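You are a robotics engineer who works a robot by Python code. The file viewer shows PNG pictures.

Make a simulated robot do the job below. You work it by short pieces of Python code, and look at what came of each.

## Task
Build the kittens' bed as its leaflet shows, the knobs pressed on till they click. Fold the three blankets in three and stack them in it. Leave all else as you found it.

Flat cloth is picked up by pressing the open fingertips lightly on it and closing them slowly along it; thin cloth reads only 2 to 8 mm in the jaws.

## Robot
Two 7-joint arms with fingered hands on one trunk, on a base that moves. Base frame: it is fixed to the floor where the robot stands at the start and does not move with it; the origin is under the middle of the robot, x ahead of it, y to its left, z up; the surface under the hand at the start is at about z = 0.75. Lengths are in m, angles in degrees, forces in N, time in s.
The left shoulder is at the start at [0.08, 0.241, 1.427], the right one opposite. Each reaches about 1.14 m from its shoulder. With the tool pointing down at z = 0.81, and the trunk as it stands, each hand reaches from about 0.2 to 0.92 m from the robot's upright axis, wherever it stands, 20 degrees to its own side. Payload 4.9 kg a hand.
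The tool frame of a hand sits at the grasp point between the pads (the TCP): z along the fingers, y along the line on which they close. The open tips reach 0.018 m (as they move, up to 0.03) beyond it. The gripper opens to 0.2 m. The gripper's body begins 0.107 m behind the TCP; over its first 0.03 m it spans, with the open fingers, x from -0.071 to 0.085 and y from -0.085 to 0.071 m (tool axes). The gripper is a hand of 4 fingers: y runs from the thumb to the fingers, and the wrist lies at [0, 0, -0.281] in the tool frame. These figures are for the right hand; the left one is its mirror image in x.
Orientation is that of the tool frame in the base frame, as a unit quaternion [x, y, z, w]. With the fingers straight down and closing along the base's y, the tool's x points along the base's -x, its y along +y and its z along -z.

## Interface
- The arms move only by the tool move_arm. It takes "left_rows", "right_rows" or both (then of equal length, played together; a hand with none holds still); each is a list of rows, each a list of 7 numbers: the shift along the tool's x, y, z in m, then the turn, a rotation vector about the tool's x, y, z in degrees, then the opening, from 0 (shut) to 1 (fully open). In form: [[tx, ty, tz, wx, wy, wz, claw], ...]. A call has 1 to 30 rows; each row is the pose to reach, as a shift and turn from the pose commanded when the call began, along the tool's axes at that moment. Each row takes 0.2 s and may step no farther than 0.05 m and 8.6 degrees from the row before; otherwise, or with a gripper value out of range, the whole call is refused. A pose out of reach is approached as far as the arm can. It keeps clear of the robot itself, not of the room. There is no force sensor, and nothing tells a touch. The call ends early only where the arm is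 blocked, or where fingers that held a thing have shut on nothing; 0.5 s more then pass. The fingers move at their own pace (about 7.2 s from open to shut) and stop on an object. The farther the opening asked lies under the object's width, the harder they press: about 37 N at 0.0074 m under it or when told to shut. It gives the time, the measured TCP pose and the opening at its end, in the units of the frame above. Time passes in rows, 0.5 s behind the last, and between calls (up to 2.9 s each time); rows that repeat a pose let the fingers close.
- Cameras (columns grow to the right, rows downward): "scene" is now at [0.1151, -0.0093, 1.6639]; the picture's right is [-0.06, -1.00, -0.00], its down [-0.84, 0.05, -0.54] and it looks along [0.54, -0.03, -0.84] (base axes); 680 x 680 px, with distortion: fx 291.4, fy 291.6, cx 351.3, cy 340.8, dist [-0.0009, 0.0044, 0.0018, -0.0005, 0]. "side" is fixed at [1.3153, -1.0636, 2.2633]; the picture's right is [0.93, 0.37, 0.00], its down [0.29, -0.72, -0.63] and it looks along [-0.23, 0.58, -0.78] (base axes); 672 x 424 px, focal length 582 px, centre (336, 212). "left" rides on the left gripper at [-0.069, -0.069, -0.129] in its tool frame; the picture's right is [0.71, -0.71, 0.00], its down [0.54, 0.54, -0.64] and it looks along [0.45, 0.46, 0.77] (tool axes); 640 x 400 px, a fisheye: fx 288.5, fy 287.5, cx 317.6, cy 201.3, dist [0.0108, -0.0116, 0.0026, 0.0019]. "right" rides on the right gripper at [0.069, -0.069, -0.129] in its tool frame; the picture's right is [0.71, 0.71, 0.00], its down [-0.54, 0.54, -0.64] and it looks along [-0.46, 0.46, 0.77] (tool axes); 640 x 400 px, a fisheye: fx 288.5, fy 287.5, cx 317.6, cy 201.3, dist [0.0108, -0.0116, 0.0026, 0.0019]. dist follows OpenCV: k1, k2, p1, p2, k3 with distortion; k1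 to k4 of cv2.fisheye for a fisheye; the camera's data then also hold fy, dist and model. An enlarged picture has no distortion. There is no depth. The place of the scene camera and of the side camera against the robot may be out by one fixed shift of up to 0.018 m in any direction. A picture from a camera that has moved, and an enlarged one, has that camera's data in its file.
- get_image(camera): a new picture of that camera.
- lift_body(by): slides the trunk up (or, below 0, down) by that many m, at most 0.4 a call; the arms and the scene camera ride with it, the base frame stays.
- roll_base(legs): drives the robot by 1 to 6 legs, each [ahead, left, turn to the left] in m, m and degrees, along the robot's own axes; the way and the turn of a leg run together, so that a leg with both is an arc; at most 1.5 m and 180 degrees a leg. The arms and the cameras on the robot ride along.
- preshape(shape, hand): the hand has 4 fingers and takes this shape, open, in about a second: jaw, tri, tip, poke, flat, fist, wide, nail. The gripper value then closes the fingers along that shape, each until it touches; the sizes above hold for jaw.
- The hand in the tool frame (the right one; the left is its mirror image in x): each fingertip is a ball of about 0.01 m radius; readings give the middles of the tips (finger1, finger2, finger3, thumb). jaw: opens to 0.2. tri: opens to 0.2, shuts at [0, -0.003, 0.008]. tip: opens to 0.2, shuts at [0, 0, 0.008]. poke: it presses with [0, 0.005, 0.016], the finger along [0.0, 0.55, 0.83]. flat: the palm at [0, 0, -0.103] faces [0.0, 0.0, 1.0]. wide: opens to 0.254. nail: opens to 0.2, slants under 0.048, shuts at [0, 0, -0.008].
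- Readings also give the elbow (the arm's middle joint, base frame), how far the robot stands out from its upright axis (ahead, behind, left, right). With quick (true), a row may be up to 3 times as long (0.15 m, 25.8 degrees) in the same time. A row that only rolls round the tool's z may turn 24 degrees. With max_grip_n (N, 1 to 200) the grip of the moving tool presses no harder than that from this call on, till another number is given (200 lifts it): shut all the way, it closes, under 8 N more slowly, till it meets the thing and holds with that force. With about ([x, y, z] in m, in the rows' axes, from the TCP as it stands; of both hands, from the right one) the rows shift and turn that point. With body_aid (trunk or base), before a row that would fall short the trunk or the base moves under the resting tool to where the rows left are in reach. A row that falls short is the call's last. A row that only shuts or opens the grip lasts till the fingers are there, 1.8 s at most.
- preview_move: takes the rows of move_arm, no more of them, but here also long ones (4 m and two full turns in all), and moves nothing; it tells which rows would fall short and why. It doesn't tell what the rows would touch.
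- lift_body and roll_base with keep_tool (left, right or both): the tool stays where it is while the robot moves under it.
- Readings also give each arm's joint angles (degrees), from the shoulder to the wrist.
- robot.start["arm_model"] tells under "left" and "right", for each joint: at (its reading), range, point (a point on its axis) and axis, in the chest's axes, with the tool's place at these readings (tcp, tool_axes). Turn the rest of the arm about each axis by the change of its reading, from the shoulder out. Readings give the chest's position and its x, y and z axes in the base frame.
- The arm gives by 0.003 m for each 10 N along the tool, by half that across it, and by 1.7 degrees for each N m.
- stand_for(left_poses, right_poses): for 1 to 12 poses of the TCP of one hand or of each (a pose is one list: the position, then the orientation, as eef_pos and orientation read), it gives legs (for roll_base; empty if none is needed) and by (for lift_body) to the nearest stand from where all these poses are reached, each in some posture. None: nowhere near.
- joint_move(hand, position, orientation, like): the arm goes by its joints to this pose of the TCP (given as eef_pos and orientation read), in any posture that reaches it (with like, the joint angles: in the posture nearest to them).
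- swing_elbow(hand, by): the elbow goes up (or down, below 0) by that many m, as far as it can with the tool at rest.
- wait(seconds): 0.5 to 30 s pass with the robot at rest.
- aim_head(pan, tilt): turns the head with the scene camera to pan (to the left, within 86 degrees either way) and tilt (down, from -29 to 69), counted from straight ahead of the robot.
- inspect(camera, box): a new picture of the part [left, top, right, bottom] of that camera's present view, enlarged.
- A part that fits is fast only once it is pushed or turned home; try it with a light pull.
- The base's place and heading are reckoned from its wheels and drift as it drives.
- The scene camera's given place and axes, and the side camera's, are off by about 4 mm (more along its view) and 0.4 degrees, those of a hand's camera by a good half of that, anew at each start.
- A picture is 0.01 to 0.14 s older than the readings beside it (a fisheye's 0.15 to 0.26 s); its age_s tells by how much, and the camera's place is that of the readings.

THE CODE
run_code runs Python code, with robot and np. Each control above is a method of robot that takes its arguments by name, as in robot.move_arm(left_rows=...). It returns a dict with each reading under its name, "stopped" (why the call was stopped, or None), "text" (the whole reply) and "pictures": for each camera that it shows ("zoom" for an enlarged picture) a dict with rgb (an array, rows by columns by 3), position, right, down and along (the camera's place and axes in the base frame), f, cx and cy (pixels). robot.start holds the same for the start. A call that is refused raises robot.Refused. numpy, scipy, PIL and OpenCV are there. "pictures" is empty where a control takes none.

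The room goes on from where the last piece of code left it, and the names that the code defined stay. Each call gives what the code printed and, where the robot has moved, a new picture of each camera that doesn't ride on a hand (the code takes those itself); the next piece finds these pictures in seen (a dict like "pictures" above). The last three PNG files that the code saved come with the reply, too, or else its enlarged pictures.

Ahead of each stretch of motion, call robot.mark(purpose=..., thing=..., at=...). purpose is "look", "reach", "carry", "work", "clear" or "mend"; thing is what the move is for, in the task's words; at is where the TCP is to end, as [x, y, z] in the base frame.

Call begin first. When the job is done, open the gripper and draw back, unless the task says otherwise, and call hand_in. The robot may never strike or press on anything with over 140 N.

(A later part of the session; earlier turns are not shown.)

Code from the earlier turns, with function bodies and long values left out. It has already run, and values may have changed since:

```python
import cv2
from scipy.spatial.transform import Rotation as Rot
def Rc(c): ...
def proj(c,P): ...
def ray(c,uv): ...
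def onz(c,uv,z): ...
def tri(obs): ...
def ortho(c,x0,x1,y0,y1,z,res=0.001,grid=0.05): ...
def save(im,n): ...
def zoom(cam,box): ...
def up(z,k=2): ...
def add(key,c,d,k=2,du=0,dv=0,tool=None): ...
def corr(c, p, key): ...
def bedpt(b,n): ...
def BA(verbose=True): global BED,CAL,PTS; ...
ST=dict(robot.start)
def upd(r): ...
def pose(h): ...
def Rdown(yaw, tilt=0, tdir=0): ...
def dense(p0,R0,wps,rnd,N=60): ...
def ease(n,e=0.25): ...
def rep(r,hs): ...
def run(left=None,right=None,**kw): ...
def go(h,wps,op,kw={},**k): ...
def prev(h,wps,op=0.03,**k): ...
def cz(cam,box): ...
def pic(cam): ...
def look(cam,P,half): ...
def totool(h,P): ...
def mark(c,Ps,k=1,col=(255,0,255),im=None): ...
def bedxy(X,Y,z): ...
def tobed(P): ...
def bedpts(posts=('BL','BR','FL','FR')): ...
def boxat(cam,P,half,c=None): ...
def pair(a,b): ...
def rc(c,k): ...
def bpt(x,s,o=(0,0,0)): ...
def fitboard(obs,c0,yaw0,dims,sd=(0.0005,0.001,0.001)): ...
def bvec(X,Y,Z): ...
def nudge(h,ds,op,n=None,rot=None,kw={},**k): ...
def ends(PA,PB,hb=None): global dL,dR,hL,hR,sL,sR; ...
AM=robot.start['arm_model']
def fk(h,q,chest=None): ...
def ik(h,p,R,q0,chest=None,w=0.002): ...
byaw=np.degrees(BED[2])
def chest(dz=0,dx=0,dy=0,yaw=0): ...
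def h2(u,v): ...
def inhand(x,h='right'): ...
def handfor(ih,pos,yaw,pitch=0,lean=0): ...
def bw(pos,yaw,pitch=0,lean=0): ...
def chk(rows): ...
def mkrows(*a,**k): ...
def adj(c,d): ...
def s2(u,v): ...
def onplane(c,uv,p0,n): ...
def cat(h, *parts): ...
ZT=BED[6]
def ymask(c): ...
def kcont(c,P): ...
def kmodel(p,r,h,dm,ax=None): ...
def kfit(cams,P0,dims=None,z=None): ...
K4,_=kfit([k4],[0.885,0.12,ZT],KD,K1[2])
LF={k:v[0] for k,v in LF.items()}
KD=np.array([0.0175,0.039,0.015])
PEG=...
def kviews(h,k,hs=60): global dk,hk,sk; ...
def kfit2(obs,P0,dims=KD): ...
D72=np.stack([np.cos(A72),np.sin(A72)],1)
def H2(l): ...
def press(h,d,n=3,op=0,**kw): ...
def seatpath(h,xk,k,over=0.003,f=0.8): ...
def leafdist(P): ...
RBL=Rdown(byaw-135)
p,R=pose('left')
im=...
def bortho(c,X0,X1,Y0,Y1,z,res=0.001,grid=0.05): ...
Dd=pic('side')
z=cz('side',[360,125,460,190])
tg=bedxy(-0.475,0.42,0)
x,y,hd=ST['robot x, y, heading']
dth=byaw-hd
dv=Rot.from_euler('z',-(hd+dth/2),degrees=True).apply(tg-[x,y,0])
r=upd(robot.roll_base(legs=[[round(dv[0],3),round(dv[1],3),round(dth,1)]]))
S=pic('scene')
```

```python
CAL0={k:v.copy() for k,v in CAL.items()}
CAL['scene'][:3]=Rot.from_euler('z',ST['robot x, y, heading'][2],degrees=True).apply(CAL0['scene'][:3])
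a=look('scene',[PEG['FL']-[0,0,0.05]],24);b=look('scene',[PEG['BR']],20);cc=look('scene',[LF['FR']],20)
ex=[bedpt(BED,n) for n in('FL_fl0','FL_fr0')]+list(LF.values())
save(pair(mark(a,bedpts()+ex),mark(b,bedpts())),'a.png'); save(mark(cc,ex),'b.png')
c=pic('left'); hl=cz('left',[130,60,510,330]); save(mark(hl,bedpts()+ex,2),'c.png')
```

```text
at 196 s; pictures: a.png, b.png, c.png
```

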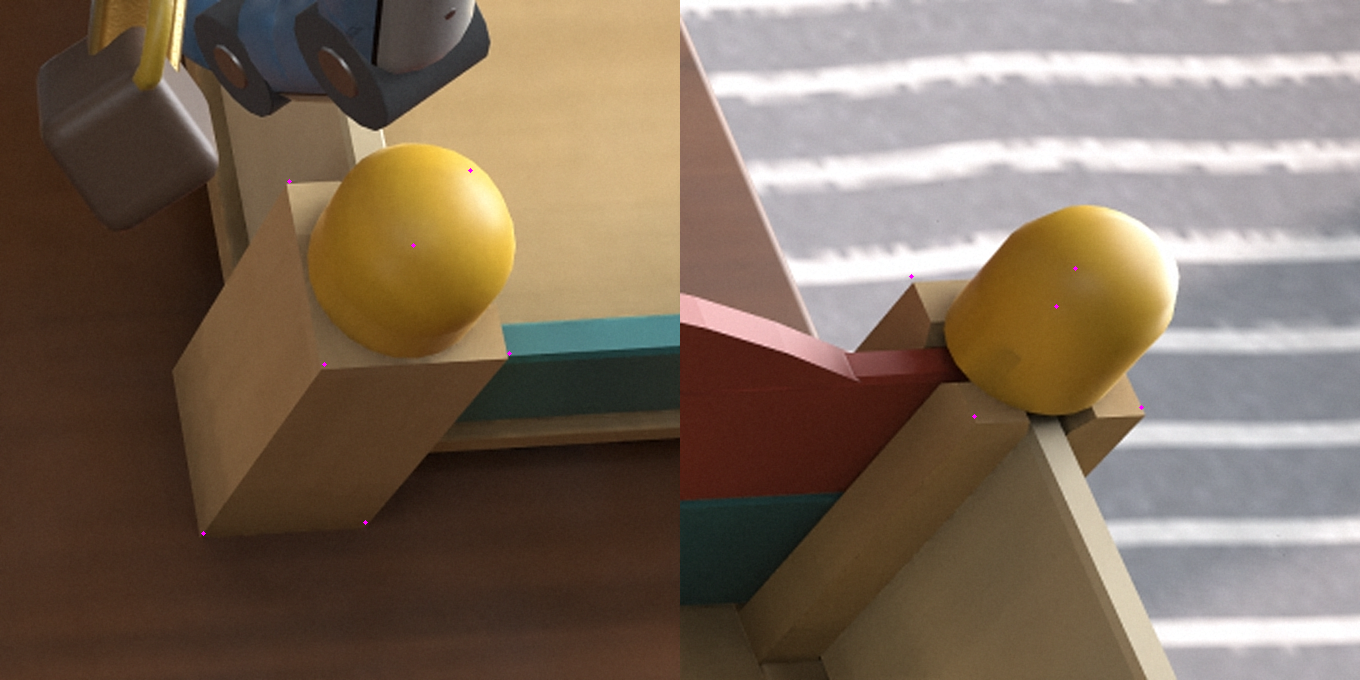

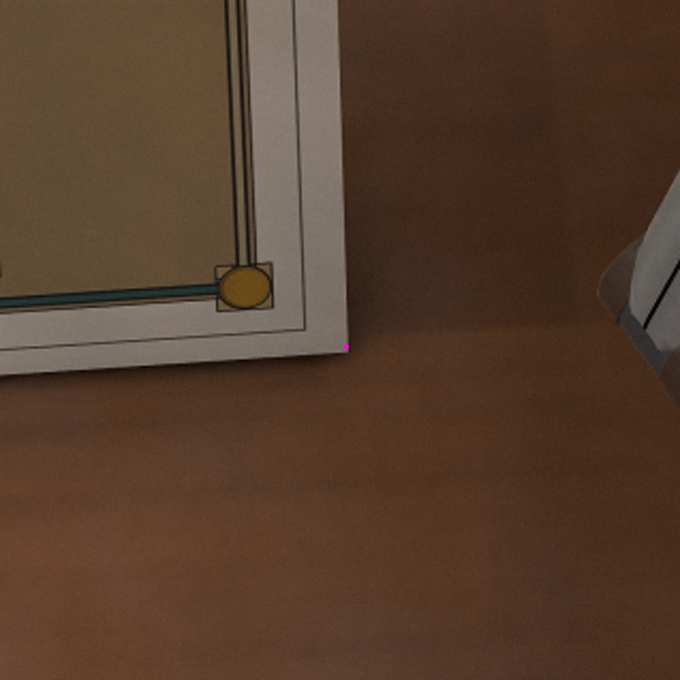

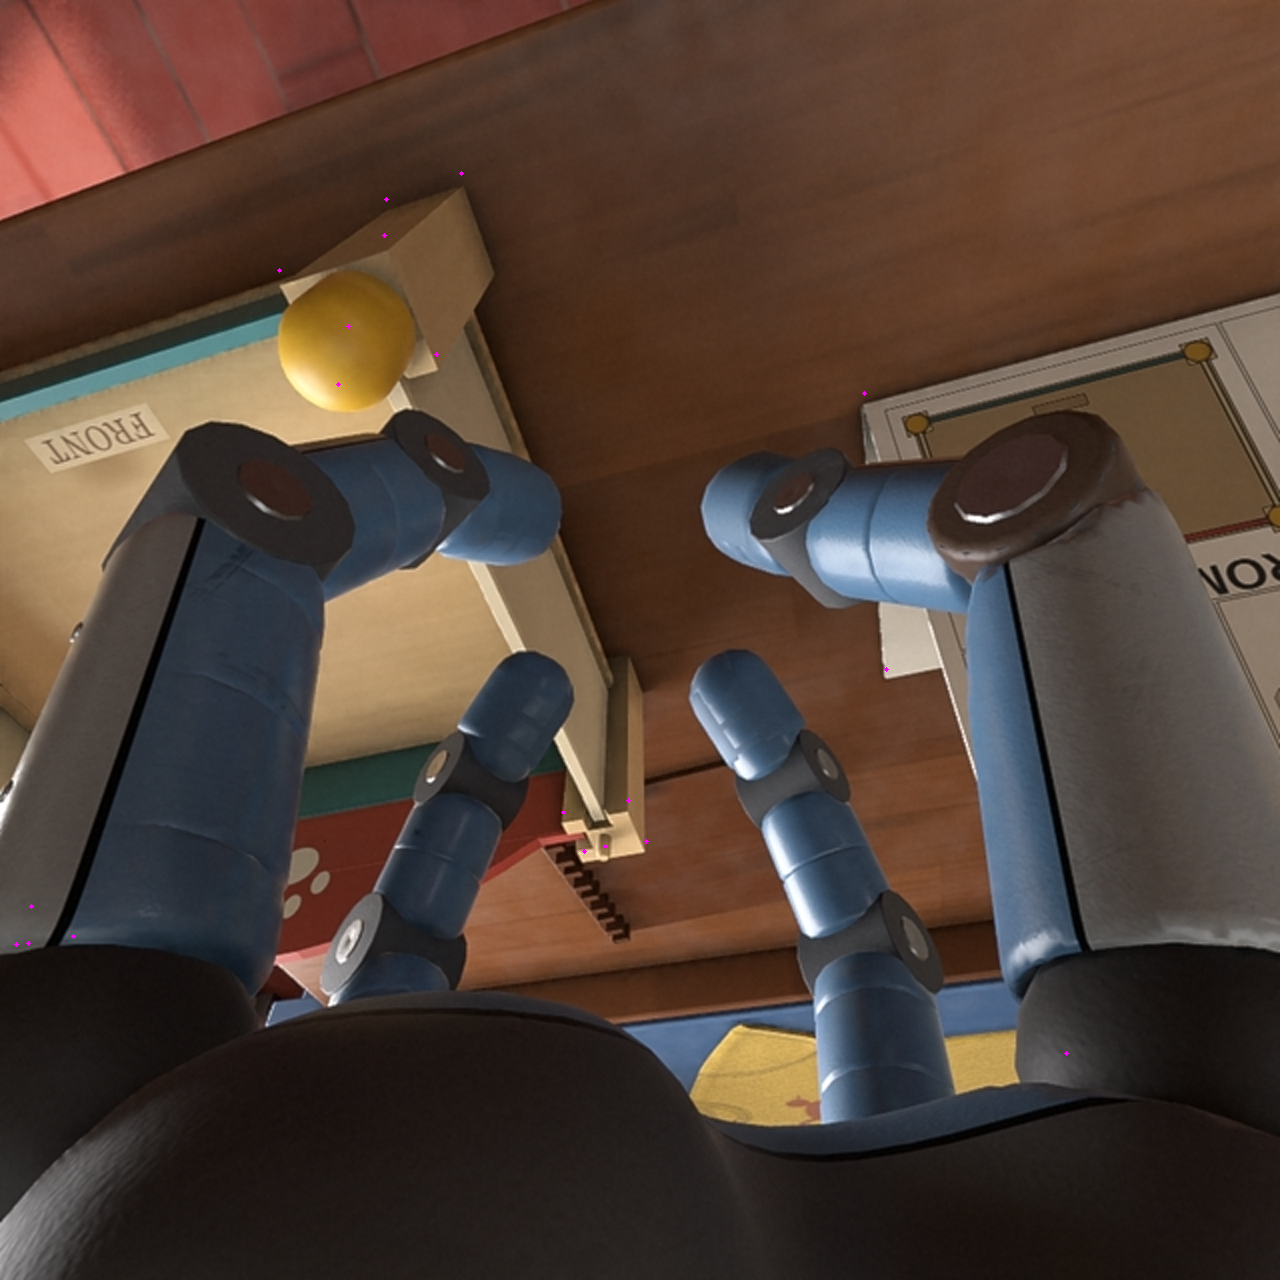

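```python
import inspect as _i
print(PEG, K4, KD, LF)
s=pic('scene'); save(s['rgb'],'s.png')
d=pic('side'); save(d['rgb'],'d.png')
```

```text
{'BL': array([ 0.59903461, -0.26609023,  0.87687834]), 'BR': array([ 0.49882893, -0.63325624,  0.87687834]), 'FL': array([ 0.33835126, -0.19494543,  0.87687834]), 'FR': array([ 0.23814558, -0.56211144,  0.87687834])} [0.8892087  0.10669921 0.7462504 ] [0.0175 0.039  0.015 ] {'TR': array([ 0.6495, -0.0951,  1.0124]), 'FR': array([ 0.5041, -0.0564,  0.7507]), 'BR': array([ 0.6897, -0.1056,  0.7494]), 'TL': array([0.75504978, 0.31072359, 1.0124    ]), 'BL': array([0.79501228, 0.30225853, 0.7494    ]), 'FL': array([0.60941228, 0.35145853, 0.7507    ])}
at 196 s; pictures: s.png, d.png
```

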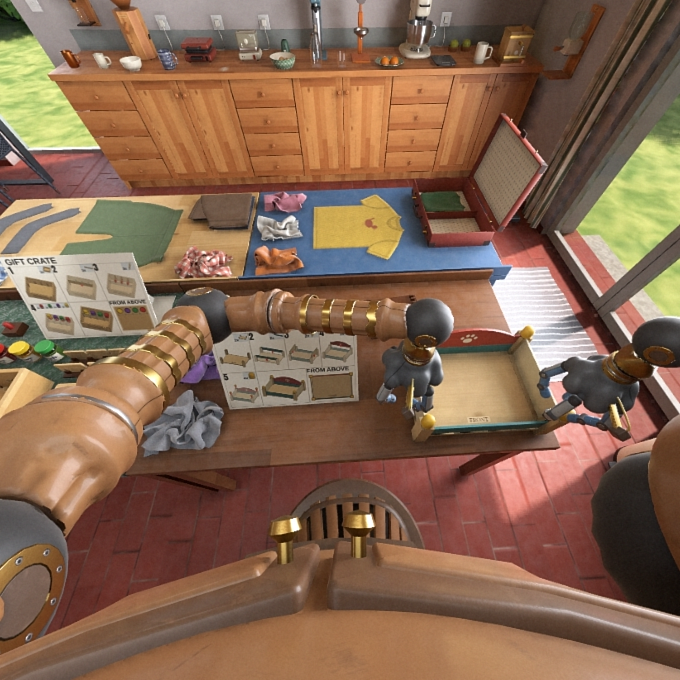

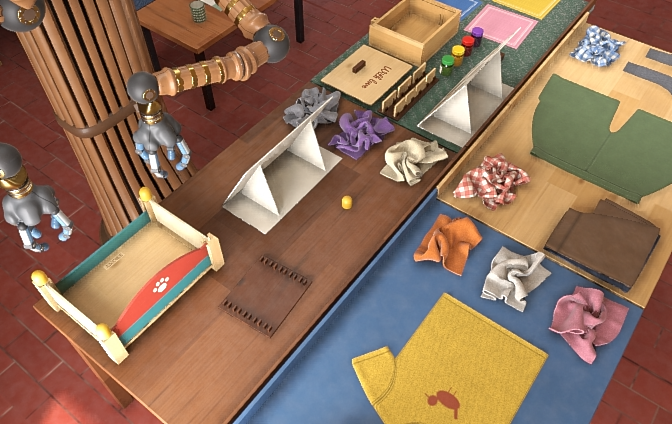

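```python
print(list(ST.keys()))
print(AM['left']['range'])
q0=ST['left_joint angles']
for yaw in [byaw-135,byaw-150,byaw-165,byaw-120,byaw-90]:
    for z in [1.08,0.773]:
        q,e=ik('left',np.array([K4[0],K4[1],z]),Rdown(yaw),q0); P,Q,pts=fk('left',q)
        el=pts[3];wr=pts[5];seg=np.linspace(el,wr,20)
        print(round(yaw),z,q,e,el.round(2),leafdist(seg).min().round(3))
    q,e=ik('left',PEG['BL']+[0,0,0.025],Rdown(yaw),q0);print('  BL',q,e)
```

```text
['stopped', 'text', 't', 'left_eef_pos', 'left_orientation', 'left_gripper_width', 'left_shape', 'left_fingertips', 'left_joint angles', 'left_elbow', 'right_eef_pos', 'right_orientation', 'right_gripper_width', 'right_shape', 'right_fingertips', 'right_joint angles', 'right_elbow', 'trunk travel left (down, up)', 'robot x, y, heading', 'stands out', 'chest position', 'chest axes', 'head pan, tilt', 'pictures', 'arm_model', "right joints allow a turn about the tool's z of", "left joints allow a turn about the tool's z of"]
[[-107.0, 107.0], [-66.0, 124.0], [-147.0, 147.0], [2.0, 147.0], [-164.0, 164.0], [-115.0, 115.0], [-172.0, 172.0]]
-150 1.08 [ 34.  73. -80.  79.  72. -97.  -3.] 0.0 [0.63 0.43 1.32] 0.323
-150 0.773 [ 25.  58. -91.  51.  65. -70. -15.] 0.0 [0.59 0.36 1.21] 0.108
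  BL [ -7.  63. -86.  68.  63. -84.  31.] 0.0
-165 1.08 [ 34.  74. -81.  79.  73. -96. -18.] 0.0 [0.64 0.43 1.33] 0.328
-165 0.773 [ 25.  59. -92.  51.  66. -69. -29.] 0.0 [0.6  0.36 1.22] 0.114
  BL [ -7.  64. -87.  68.  64. -83.  16.] 0.0
-180 1.08 [ 34.  75. -82.  79.  73. -95. -32.] 0.0 [0.64 0.43 1.34] 0.333
-180 0.773 [ 25.  59. -93.  51.  67. -69. -44.] 0.0 [0.6  0.36 1.21] 0.11
  BL [ -7.  64. -88.  68.  66. -82.   1.] 0.0
-135 1.08 [ 34.  73. -78.  79.  70. -98.  12.] 0.0 [0.63 0.43 1.32] 0.329
-135 0.773 [ 25.  58. -89.  51.  64. -71.   0.] 0.0 [0.6  0.36 1.21] 0.115
  BL [ -7.  62. -84.  68.  62. -85.  45.] 0.0
-105 1.08 [  33.   71.  -76.   79.   68. -100.   41.] 0.0 [0.63 0.42 1.31] 0.318
-105 0.773 [ 25.  56. -86.  51.  61. -72.  29.] 0.0 [0.59 0.35 1.2 ] 0.105
  BL [ -7.  60. -80.  68.  58. -87.  74.] 0.0
at 196 s; pictures: none, as the robot has not moved
```

```python
p,R=pose('left'); print(tobed(p))
R4=Rdown(-165)
wps=[(bedxy(0.08,0.36,1.08),R4),(bedxy(0.30,0.585,1.07),R4),(np.array([K4[0],K4[1],0.93]),R4),(np.array([K4[0],K4[1],0.746+0.067]),R4)]
rows=mkrows('left',wps,0.05,n=20,rnd=0.06); chk(rows)
def handpts(P,Q,h='left',w=0.05):
    th=np.linspace(0,2*np.pi,12,endpoint=False);L=[]
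    for r_,z_ in [(w/2+0.02,0.015),(w/2+0.035,-0.015),(w/2+0.05,-0.05),(0.085,-0.11),(0.075,-0.16),(0.05,-0.28)]:
        L+=[[r_*np.cos(t),r_*np.sin(t),z_] for t in th]
    s=-1 if h=='left' else 1
    L+=[[s*0.09,-0.09,-0.129],[s*0.09,-0.09,-0.10]]
    return P+Q.apply(L)
print([round(float(leafdist(handpts(p+R.apply(r[:3]),R*Rot.from_rotvec(r[3:6],degrees=True))).min()),3) for r in rows])
print(robot.preview_move(left_rows=rows)['text'])
```

```text
[[-0.08414716  0.2646847   1.0001    ]]
step 0.052 0.2
[0.161, 0.151, 0.134, 0.11, 0.081, 0.051, 0.047, 0.049, 0.048, 0.054, 0.075, 0.097, 0.104, 0.092, 0.061, 0.057, 0.06, 0.072, 0.08, 0.084]
every row is in reach
left fingertips at the last pose, as now bent (base frame): [[0.857, 0.097, 0.807], [0.898, 0.072, 0.807], [0.923, 0.115, 0.807], [0.88, 0.14, 0.807]]
at 196 s; pictures: scene, side
```

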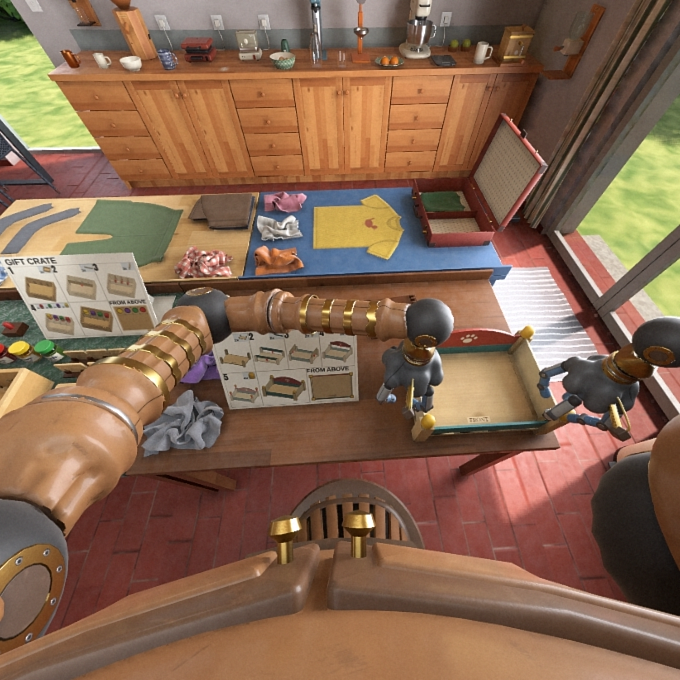

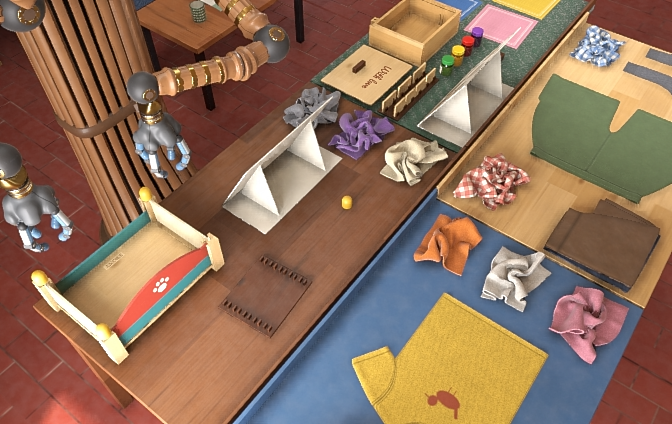

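```python
robot.mark(purpose='reach',thing='fourth knob',at=[float(K4[0]),float(K4[1]),0.773])
rows=mkrows('left',wps,0.05,n=23,rnd=0.06); chk(rows)
r=run(left=rows)
c=pic('left'); save(mark(c,[K4+[0,0,0.02]],2),'a.png')
d=look('side',[K4+[0,0,0.03]],45); save(mark(d,[K4,K4+[0,0,0.039]]+list(ST['left_fingertips'])),'b.png')
```

```text
step 0.045 0.2
t 201.2 stopped None
left [0.8894 0.1052 0.8144] yaw -165.07 z [-0.001  0.006 -1.   ] w 0.0501 J [28.5, 60.8, -91.5, 58.6, 64.9, -74.1, -25.7] el [0.602, 0.38, 1.228]
at 201 s; pictures: scene, side, a.png, b.png
```

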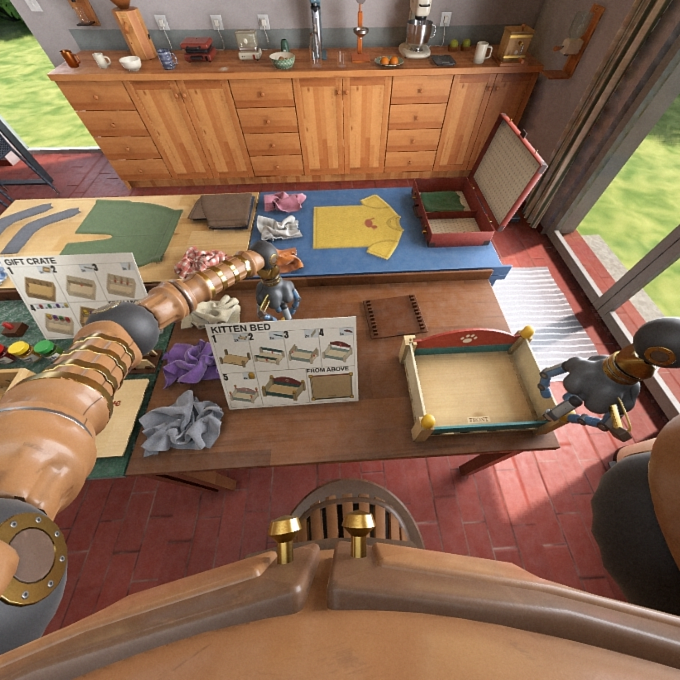

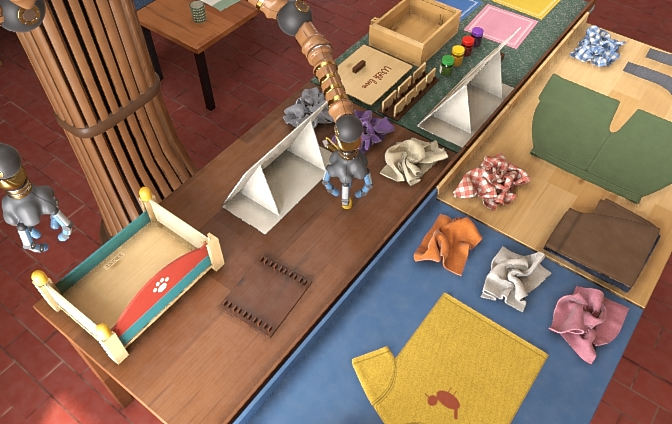

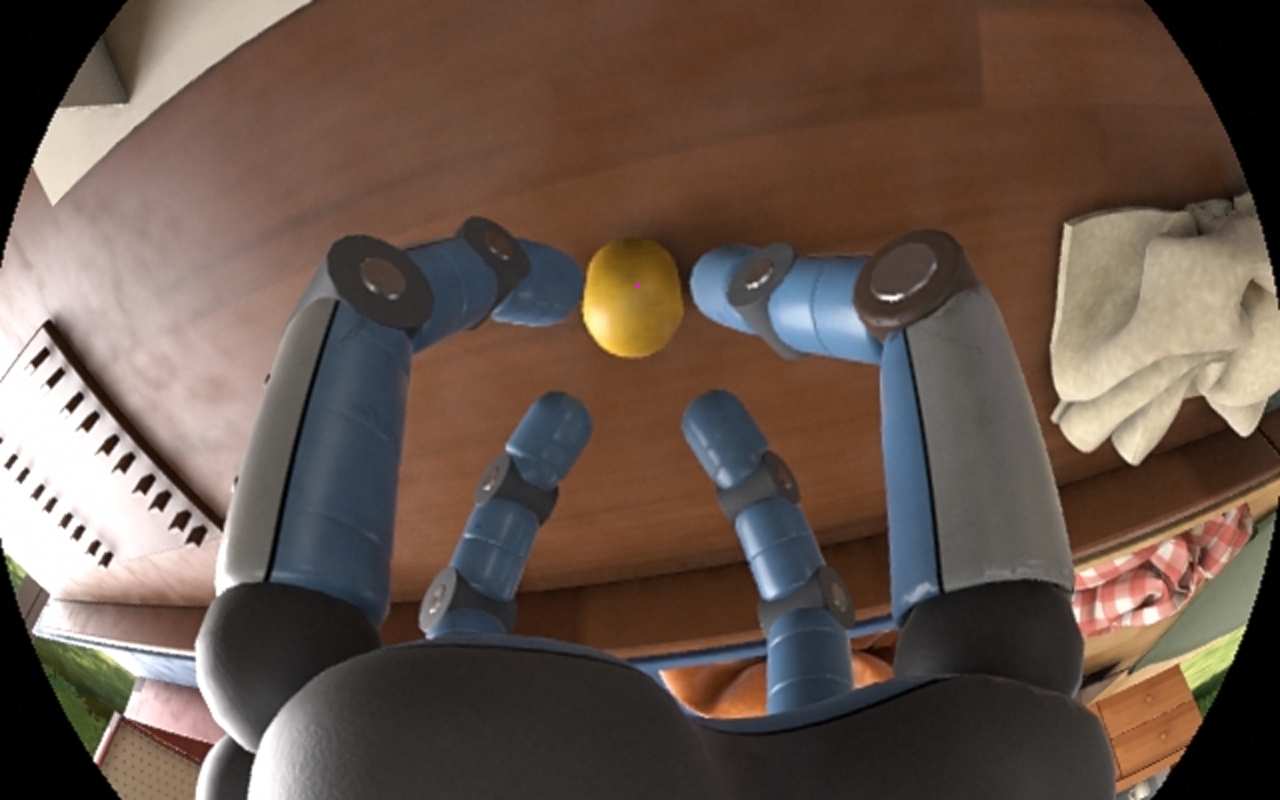

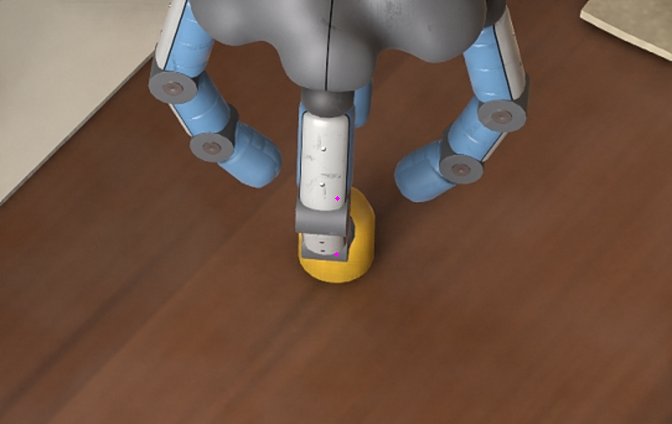

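```python
p,R=pose('left'); sh=-0.0017*np.array(c['right']); sh[2]=0
tgt=np.array([p[0],p[1],0.773])+sh
go('left',[(tgt+[0,0,0.025],R4),(tgt,R4)],0.05,n=8,rnd=0.003)
r=run(left=[[0,0,0,0,0,0,0]],max_grip_n=20)
c=pic('left'); save(up(c,2),'a.png')
```

```text
t 203.2 stopped None
left [0.8892 0.1045 0.7726] yaw -165.05 z [ 0.003 -0.006 -1.   ] w 0.0501 J [26.0, 58.0, -90.7, 52.4, 64.1, -70.1, -28.6] el [0.594, 0.361, 1.21]
t 204.8 stopped None
left [0.889  0.1043 0.7725] yaw -165.05 z [ 0.003 -0.006 -1.   ] w 0.0297 J [26.0, 58.0, -90.7, 52.4, 64.1, -70.1, -28.6] el [0.594, 0.361, 1.21]
at 205 s; pictures: scene, side, a.png
```

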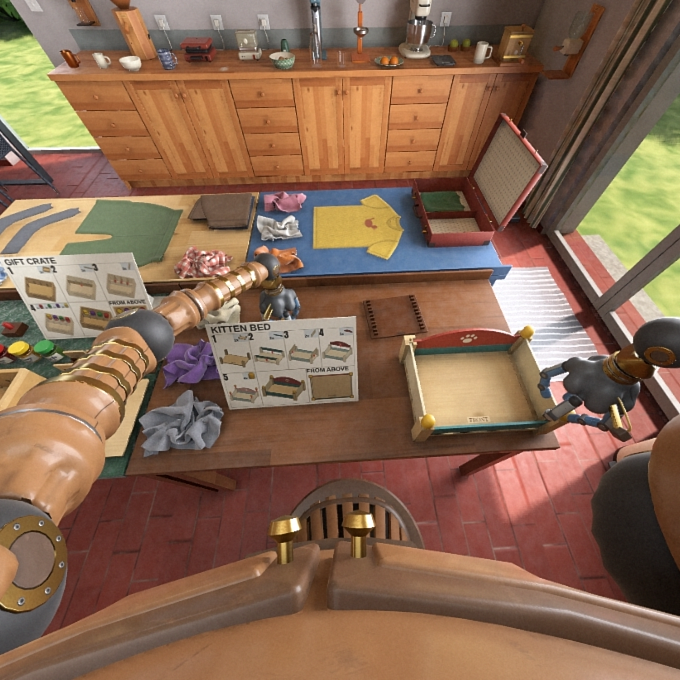

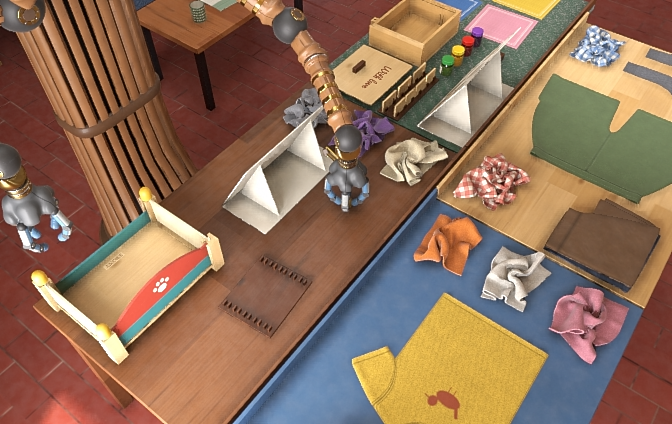

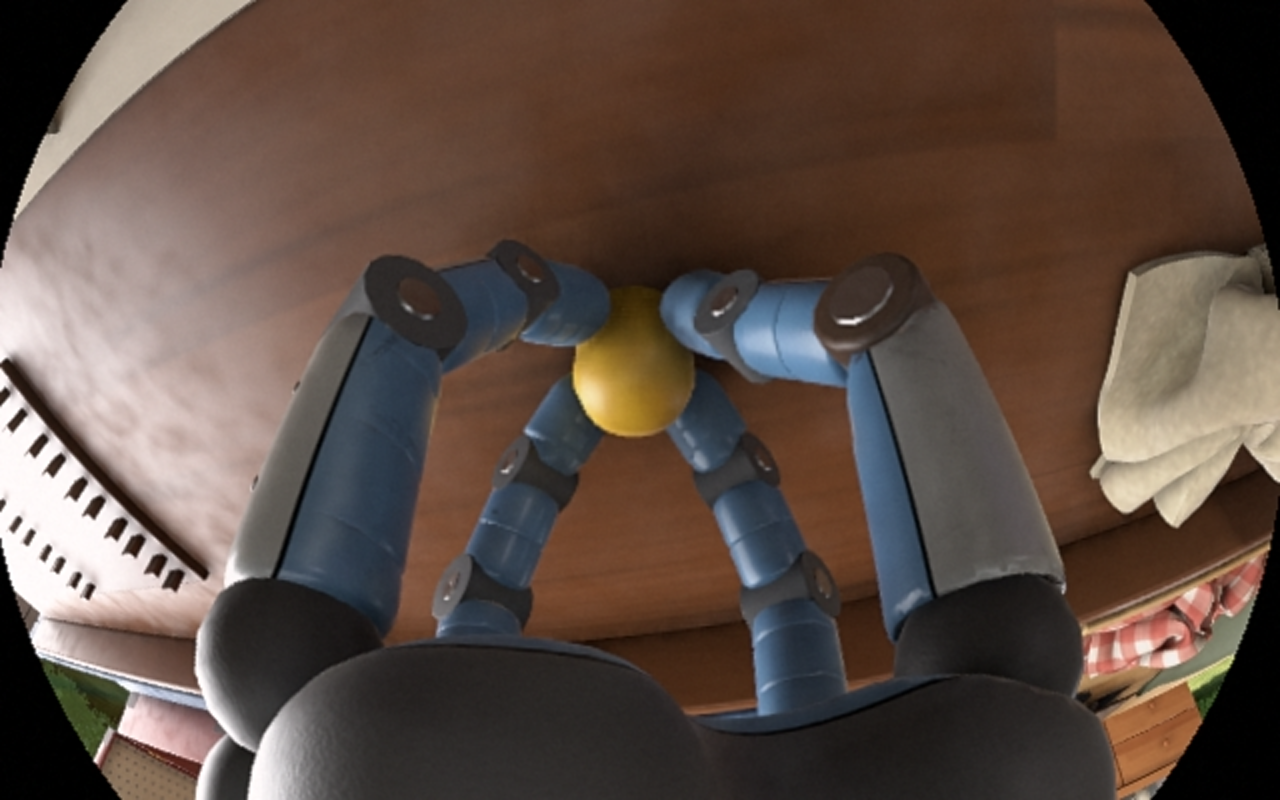

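```python
p,R=pose('left'); T=PEG['BL']+[0,0,0.047]
wps=[(p+[0,0,0.10],R),(bedxy(0.31,0.36,0.96),R),(T+[0,0,0.035],R4),(T,R4)]
rows=mkrows('left',wps,0,n=19,rnd=0.05); chk(rows)
q=ST['left_joint angles'];L=[]
for r_ in rows:
    P=p+R.apply(r_[:3]);Q=R*Rot.from_rotvec(r_[3:6],degrees=True);q,e=ik('left',P,Q,q);pts=fk('left',q)[2]
    L.append((round(float(leafdist(handpts(P,Q,w=0.03)).min()),3),round(float(leafdist(np.linspace(pts[3],pts[5],20)).min()),3)))
print(L)
if min(a for a,b in L)>0.035 and min(b for a,b in L)>0.09:
    robot.mark(purpose='carry',thing='fourth knob',at=[float(x) for x in T])
    r=run(left=rows); kviews('left','BL')
```

```text
step 0.045 0.1
[(0.101, 0.112), (0.094, 0.126), (0.083, 0.139), (0.068, 0.164), (0.057, 0.182), (0.055, 0.197), (0.054, 0.211), (0.053, 0.223), (0.055, 0.233), (0.056, 0.245), (0.051, 0.243), (0.051, 0.245), (0.065, 0.247), (0.067, 0.234), (0.085, 0.229), (0.089, 0.232), (0.092, 0.226), (0.095, 0.226), (0.096, 0.218)]
t 209.8 stopped None
left [ 0.5996 -0.2661  0.9242] yaw -165.05 z [-0.002 -0.    -1.   ] w 0.0302 J [-5.2, 64.9, -86.8, 71.8, 65.1, -85.0, 17.8] el [0.579, 0.15, 1.26]
at 210 s; pictures: scene, side, a.png, b.png, c.png
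```

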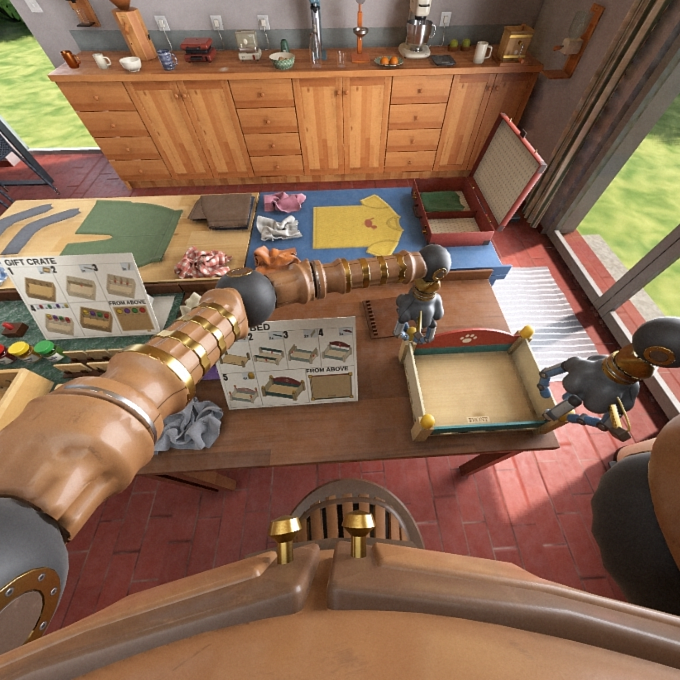

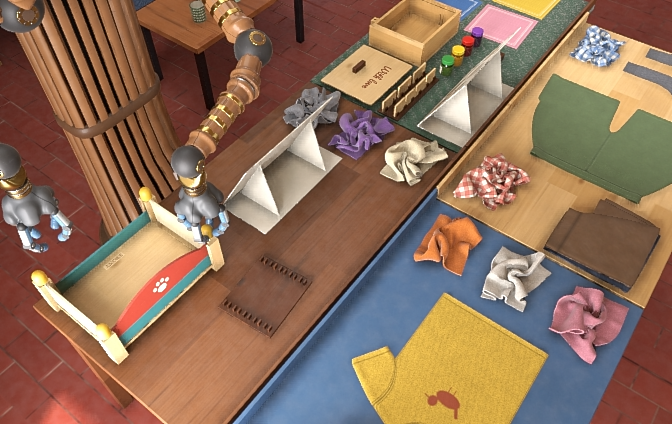

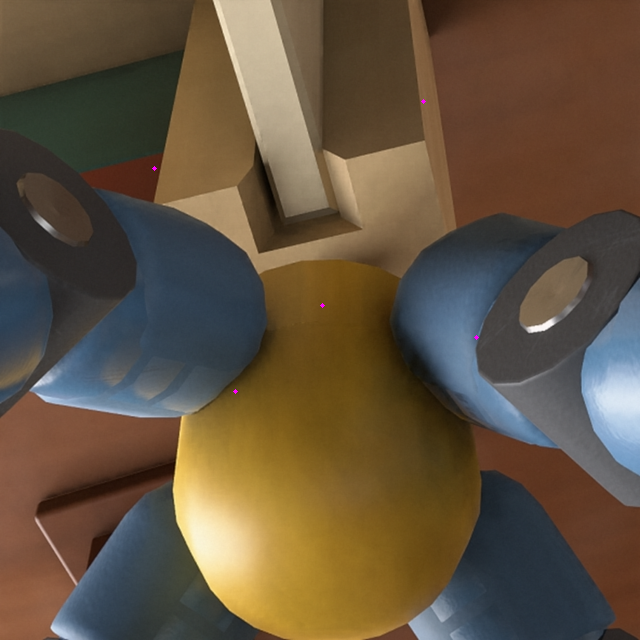

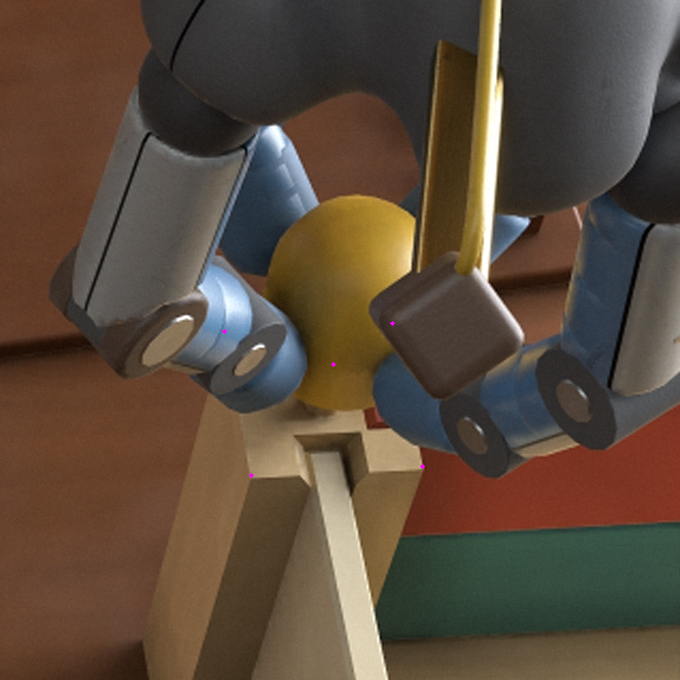

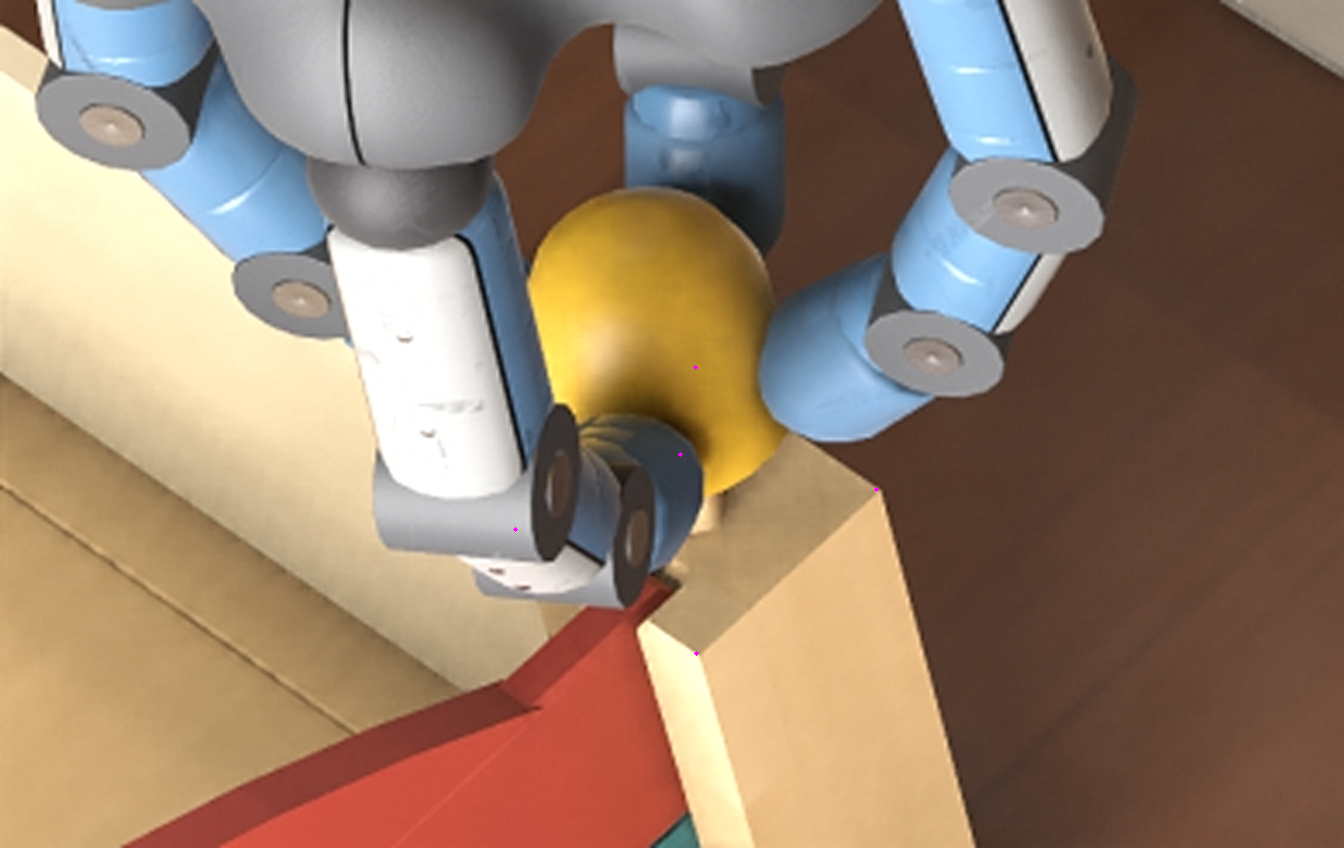

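```python
for n in ['BL_fl','BL_fr','BL_bl','BL_br']: print(n,proj(hk,bedpt(BED,n))[0].round(),proj(sk,bedpt(BED,n))[0].round(),(proj(dk,bedpt(BED,n))[0]*2).round())
hk2=adj(hk,{'BL_fl':(424,140),'BL_fr':(155,204)})
sk2=adj(sk,{'BL_fl':(250,477),'BL_fr':(422,468)})
dk2=adj(dk,{'BL_bl':h2(879,489),'BL_br':h2(698,653)})
xk=kfit2([(hk2,[(325,260),(280,266),(375,265),(178,430),(174,485),(185,540),(215,595),(260,632),(400,622),(450,575),(478,510),(478,450)]),
 (sk2,[(358,195),(320,203),(290,226),(272,258),(268,290),(395,203),(412,213),(340,410),(310,404),(365,407)]),
 (dk2,H2([(652,187),(600,196),(560,222),(532,265),(700,200),(745,240),(770,295),(780,442),(750,478),(715,494)]))],PEG['BL']+[0,0,.02])
print(tobed(PEG['BL']), tobed(pose('left')[0]))
```

```text
BL_fl [423. 101.] [251. 475.] [695. 366.]
BL_fr [154. 168.] [422. 466.] [514. 528.]
BL_bl [476. 337.] [224. 331.] [876. 488.]
BL_br [235. 391.] [392. 323.] [696. 653.]
bottom [[0.1351 0.1907 0.9   ]] tilt [-0.5 -0.3] dims [0.017  0.0394 0.0169] rms 0.86
[[0.13510865 0.19029718 0.87687834]] [[0.13565667 0.19043661 0.9242    ]]
at 210 s; pictures: none, as the robot has not moved
```

```python
robot.mark(purpose='work',thing='fourth knob',at=[float(PEG['BL'][0]),float(PEG['BL'][1]),0.901])
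go('left',seatpath('left',xk,'BL',over=0.002,f=0.4),0,n=9,rnd=0.002,kw=dict(max_grip_n=200))
press('left',0.010,n=4)
kviews('left','BL')
```

```text
t 211.7 stopped None
left [ 0.5994 -0.2668  0.9017] yaw -165.05 z [-0.002  0.002 -1.   ] w 0.0311 J [-6.1, 63.5, -87.0, 69.5, 64.0, -83.4, 16.7] el [0.572, 0.146, 1.25]
cmd 0.01 z [0.5998, -0.2666, 0.8991] dz -0.0026 tips z 0.0061 w 0.0316 None
at 213 s; pictures: scene, side, a.png, b.png, c.png
```

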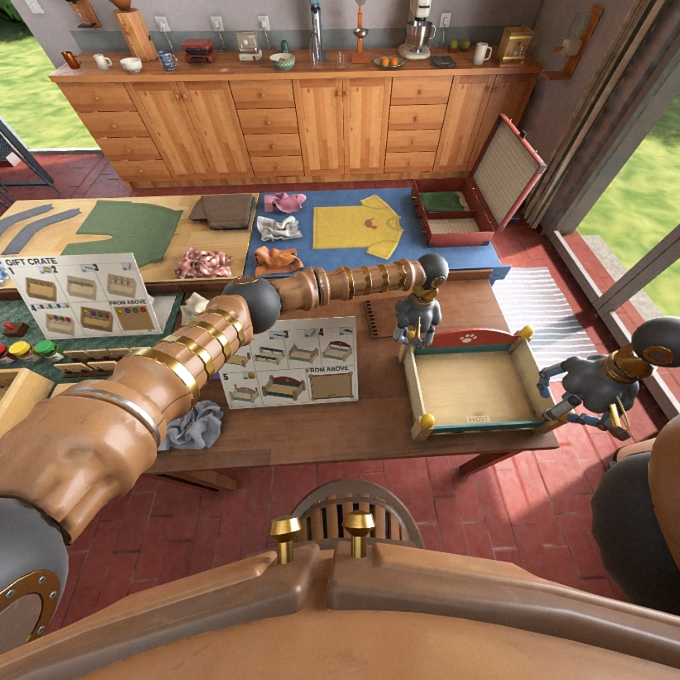

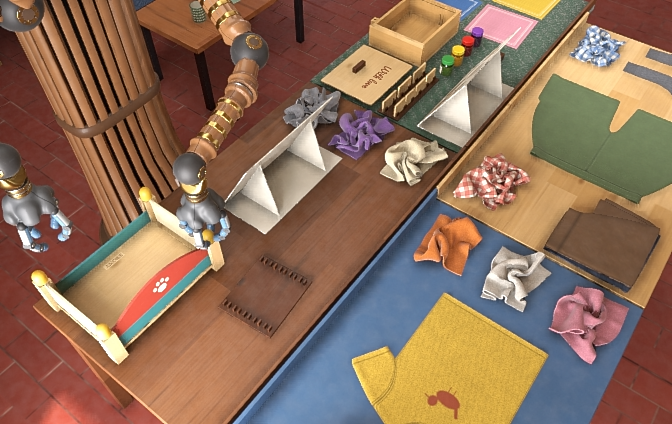

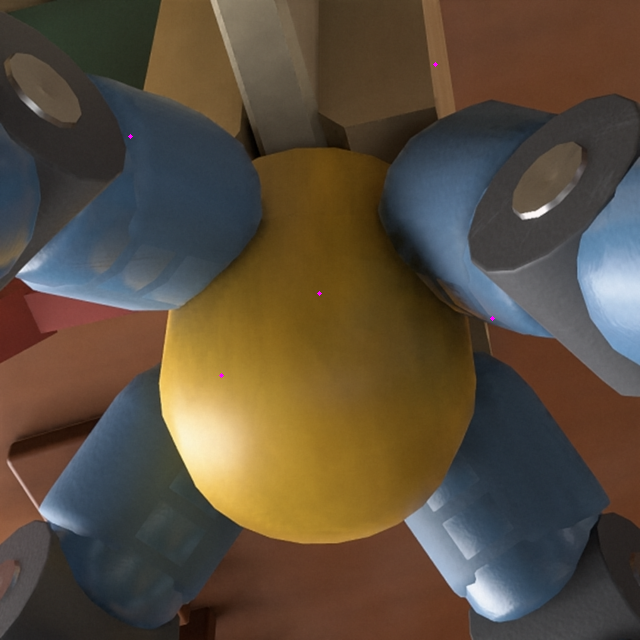

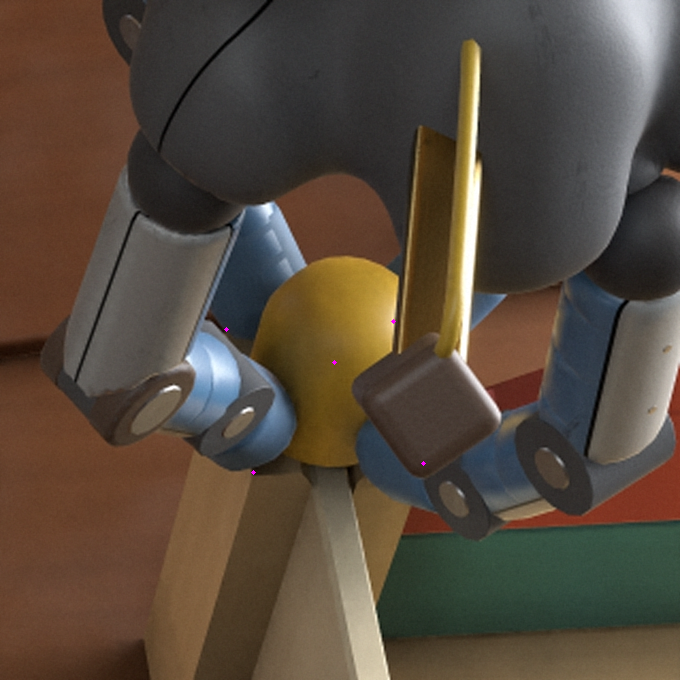

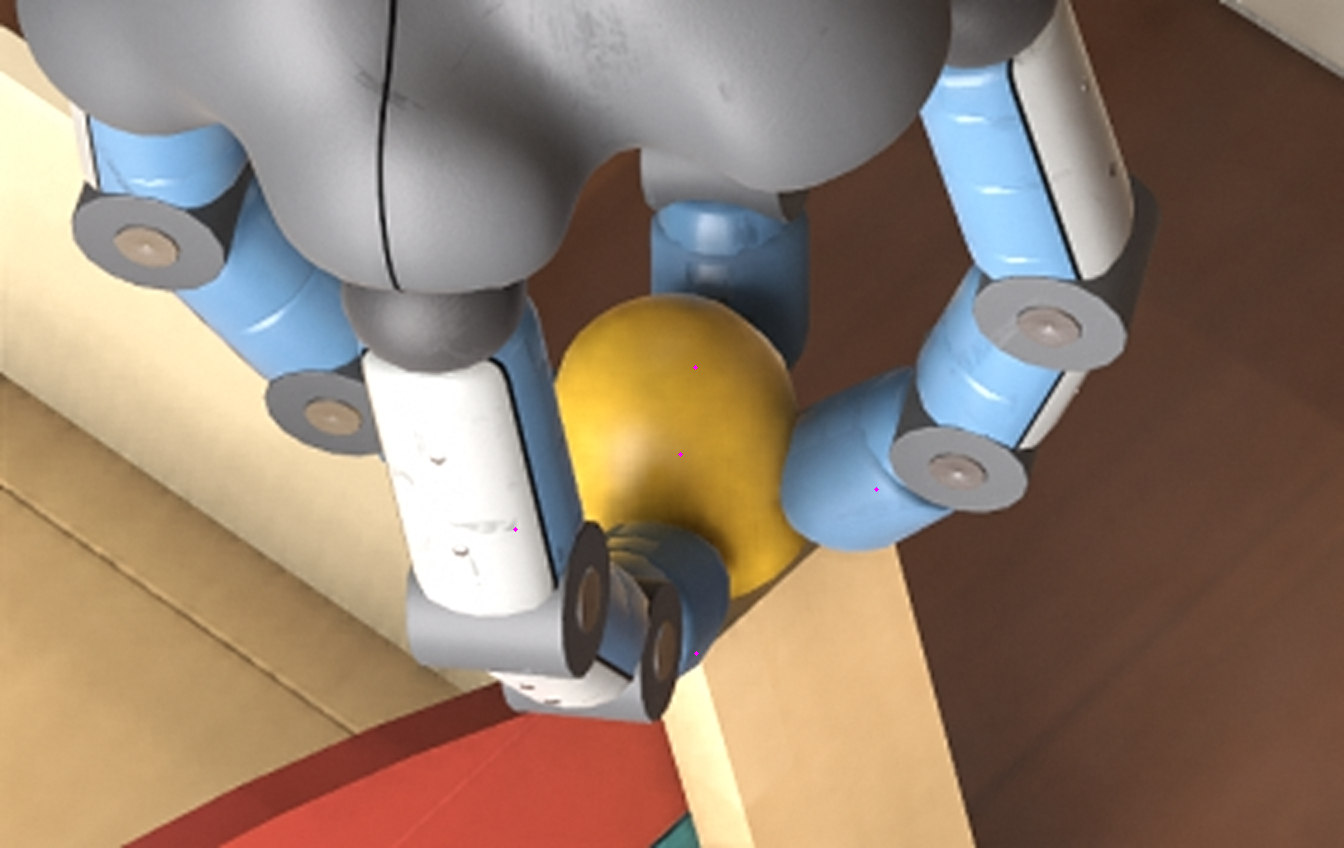

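```python
press('left',-0.016,n=4)
kviews('left','BL')
```

```text
cmd -0.016 z [0.5992, -0.2666, 0.9021] dz 0.003 tips z 0.0066 w 0.0314 None
at 214 s; pictures: scene, side, a.png, b.png, c.png
```

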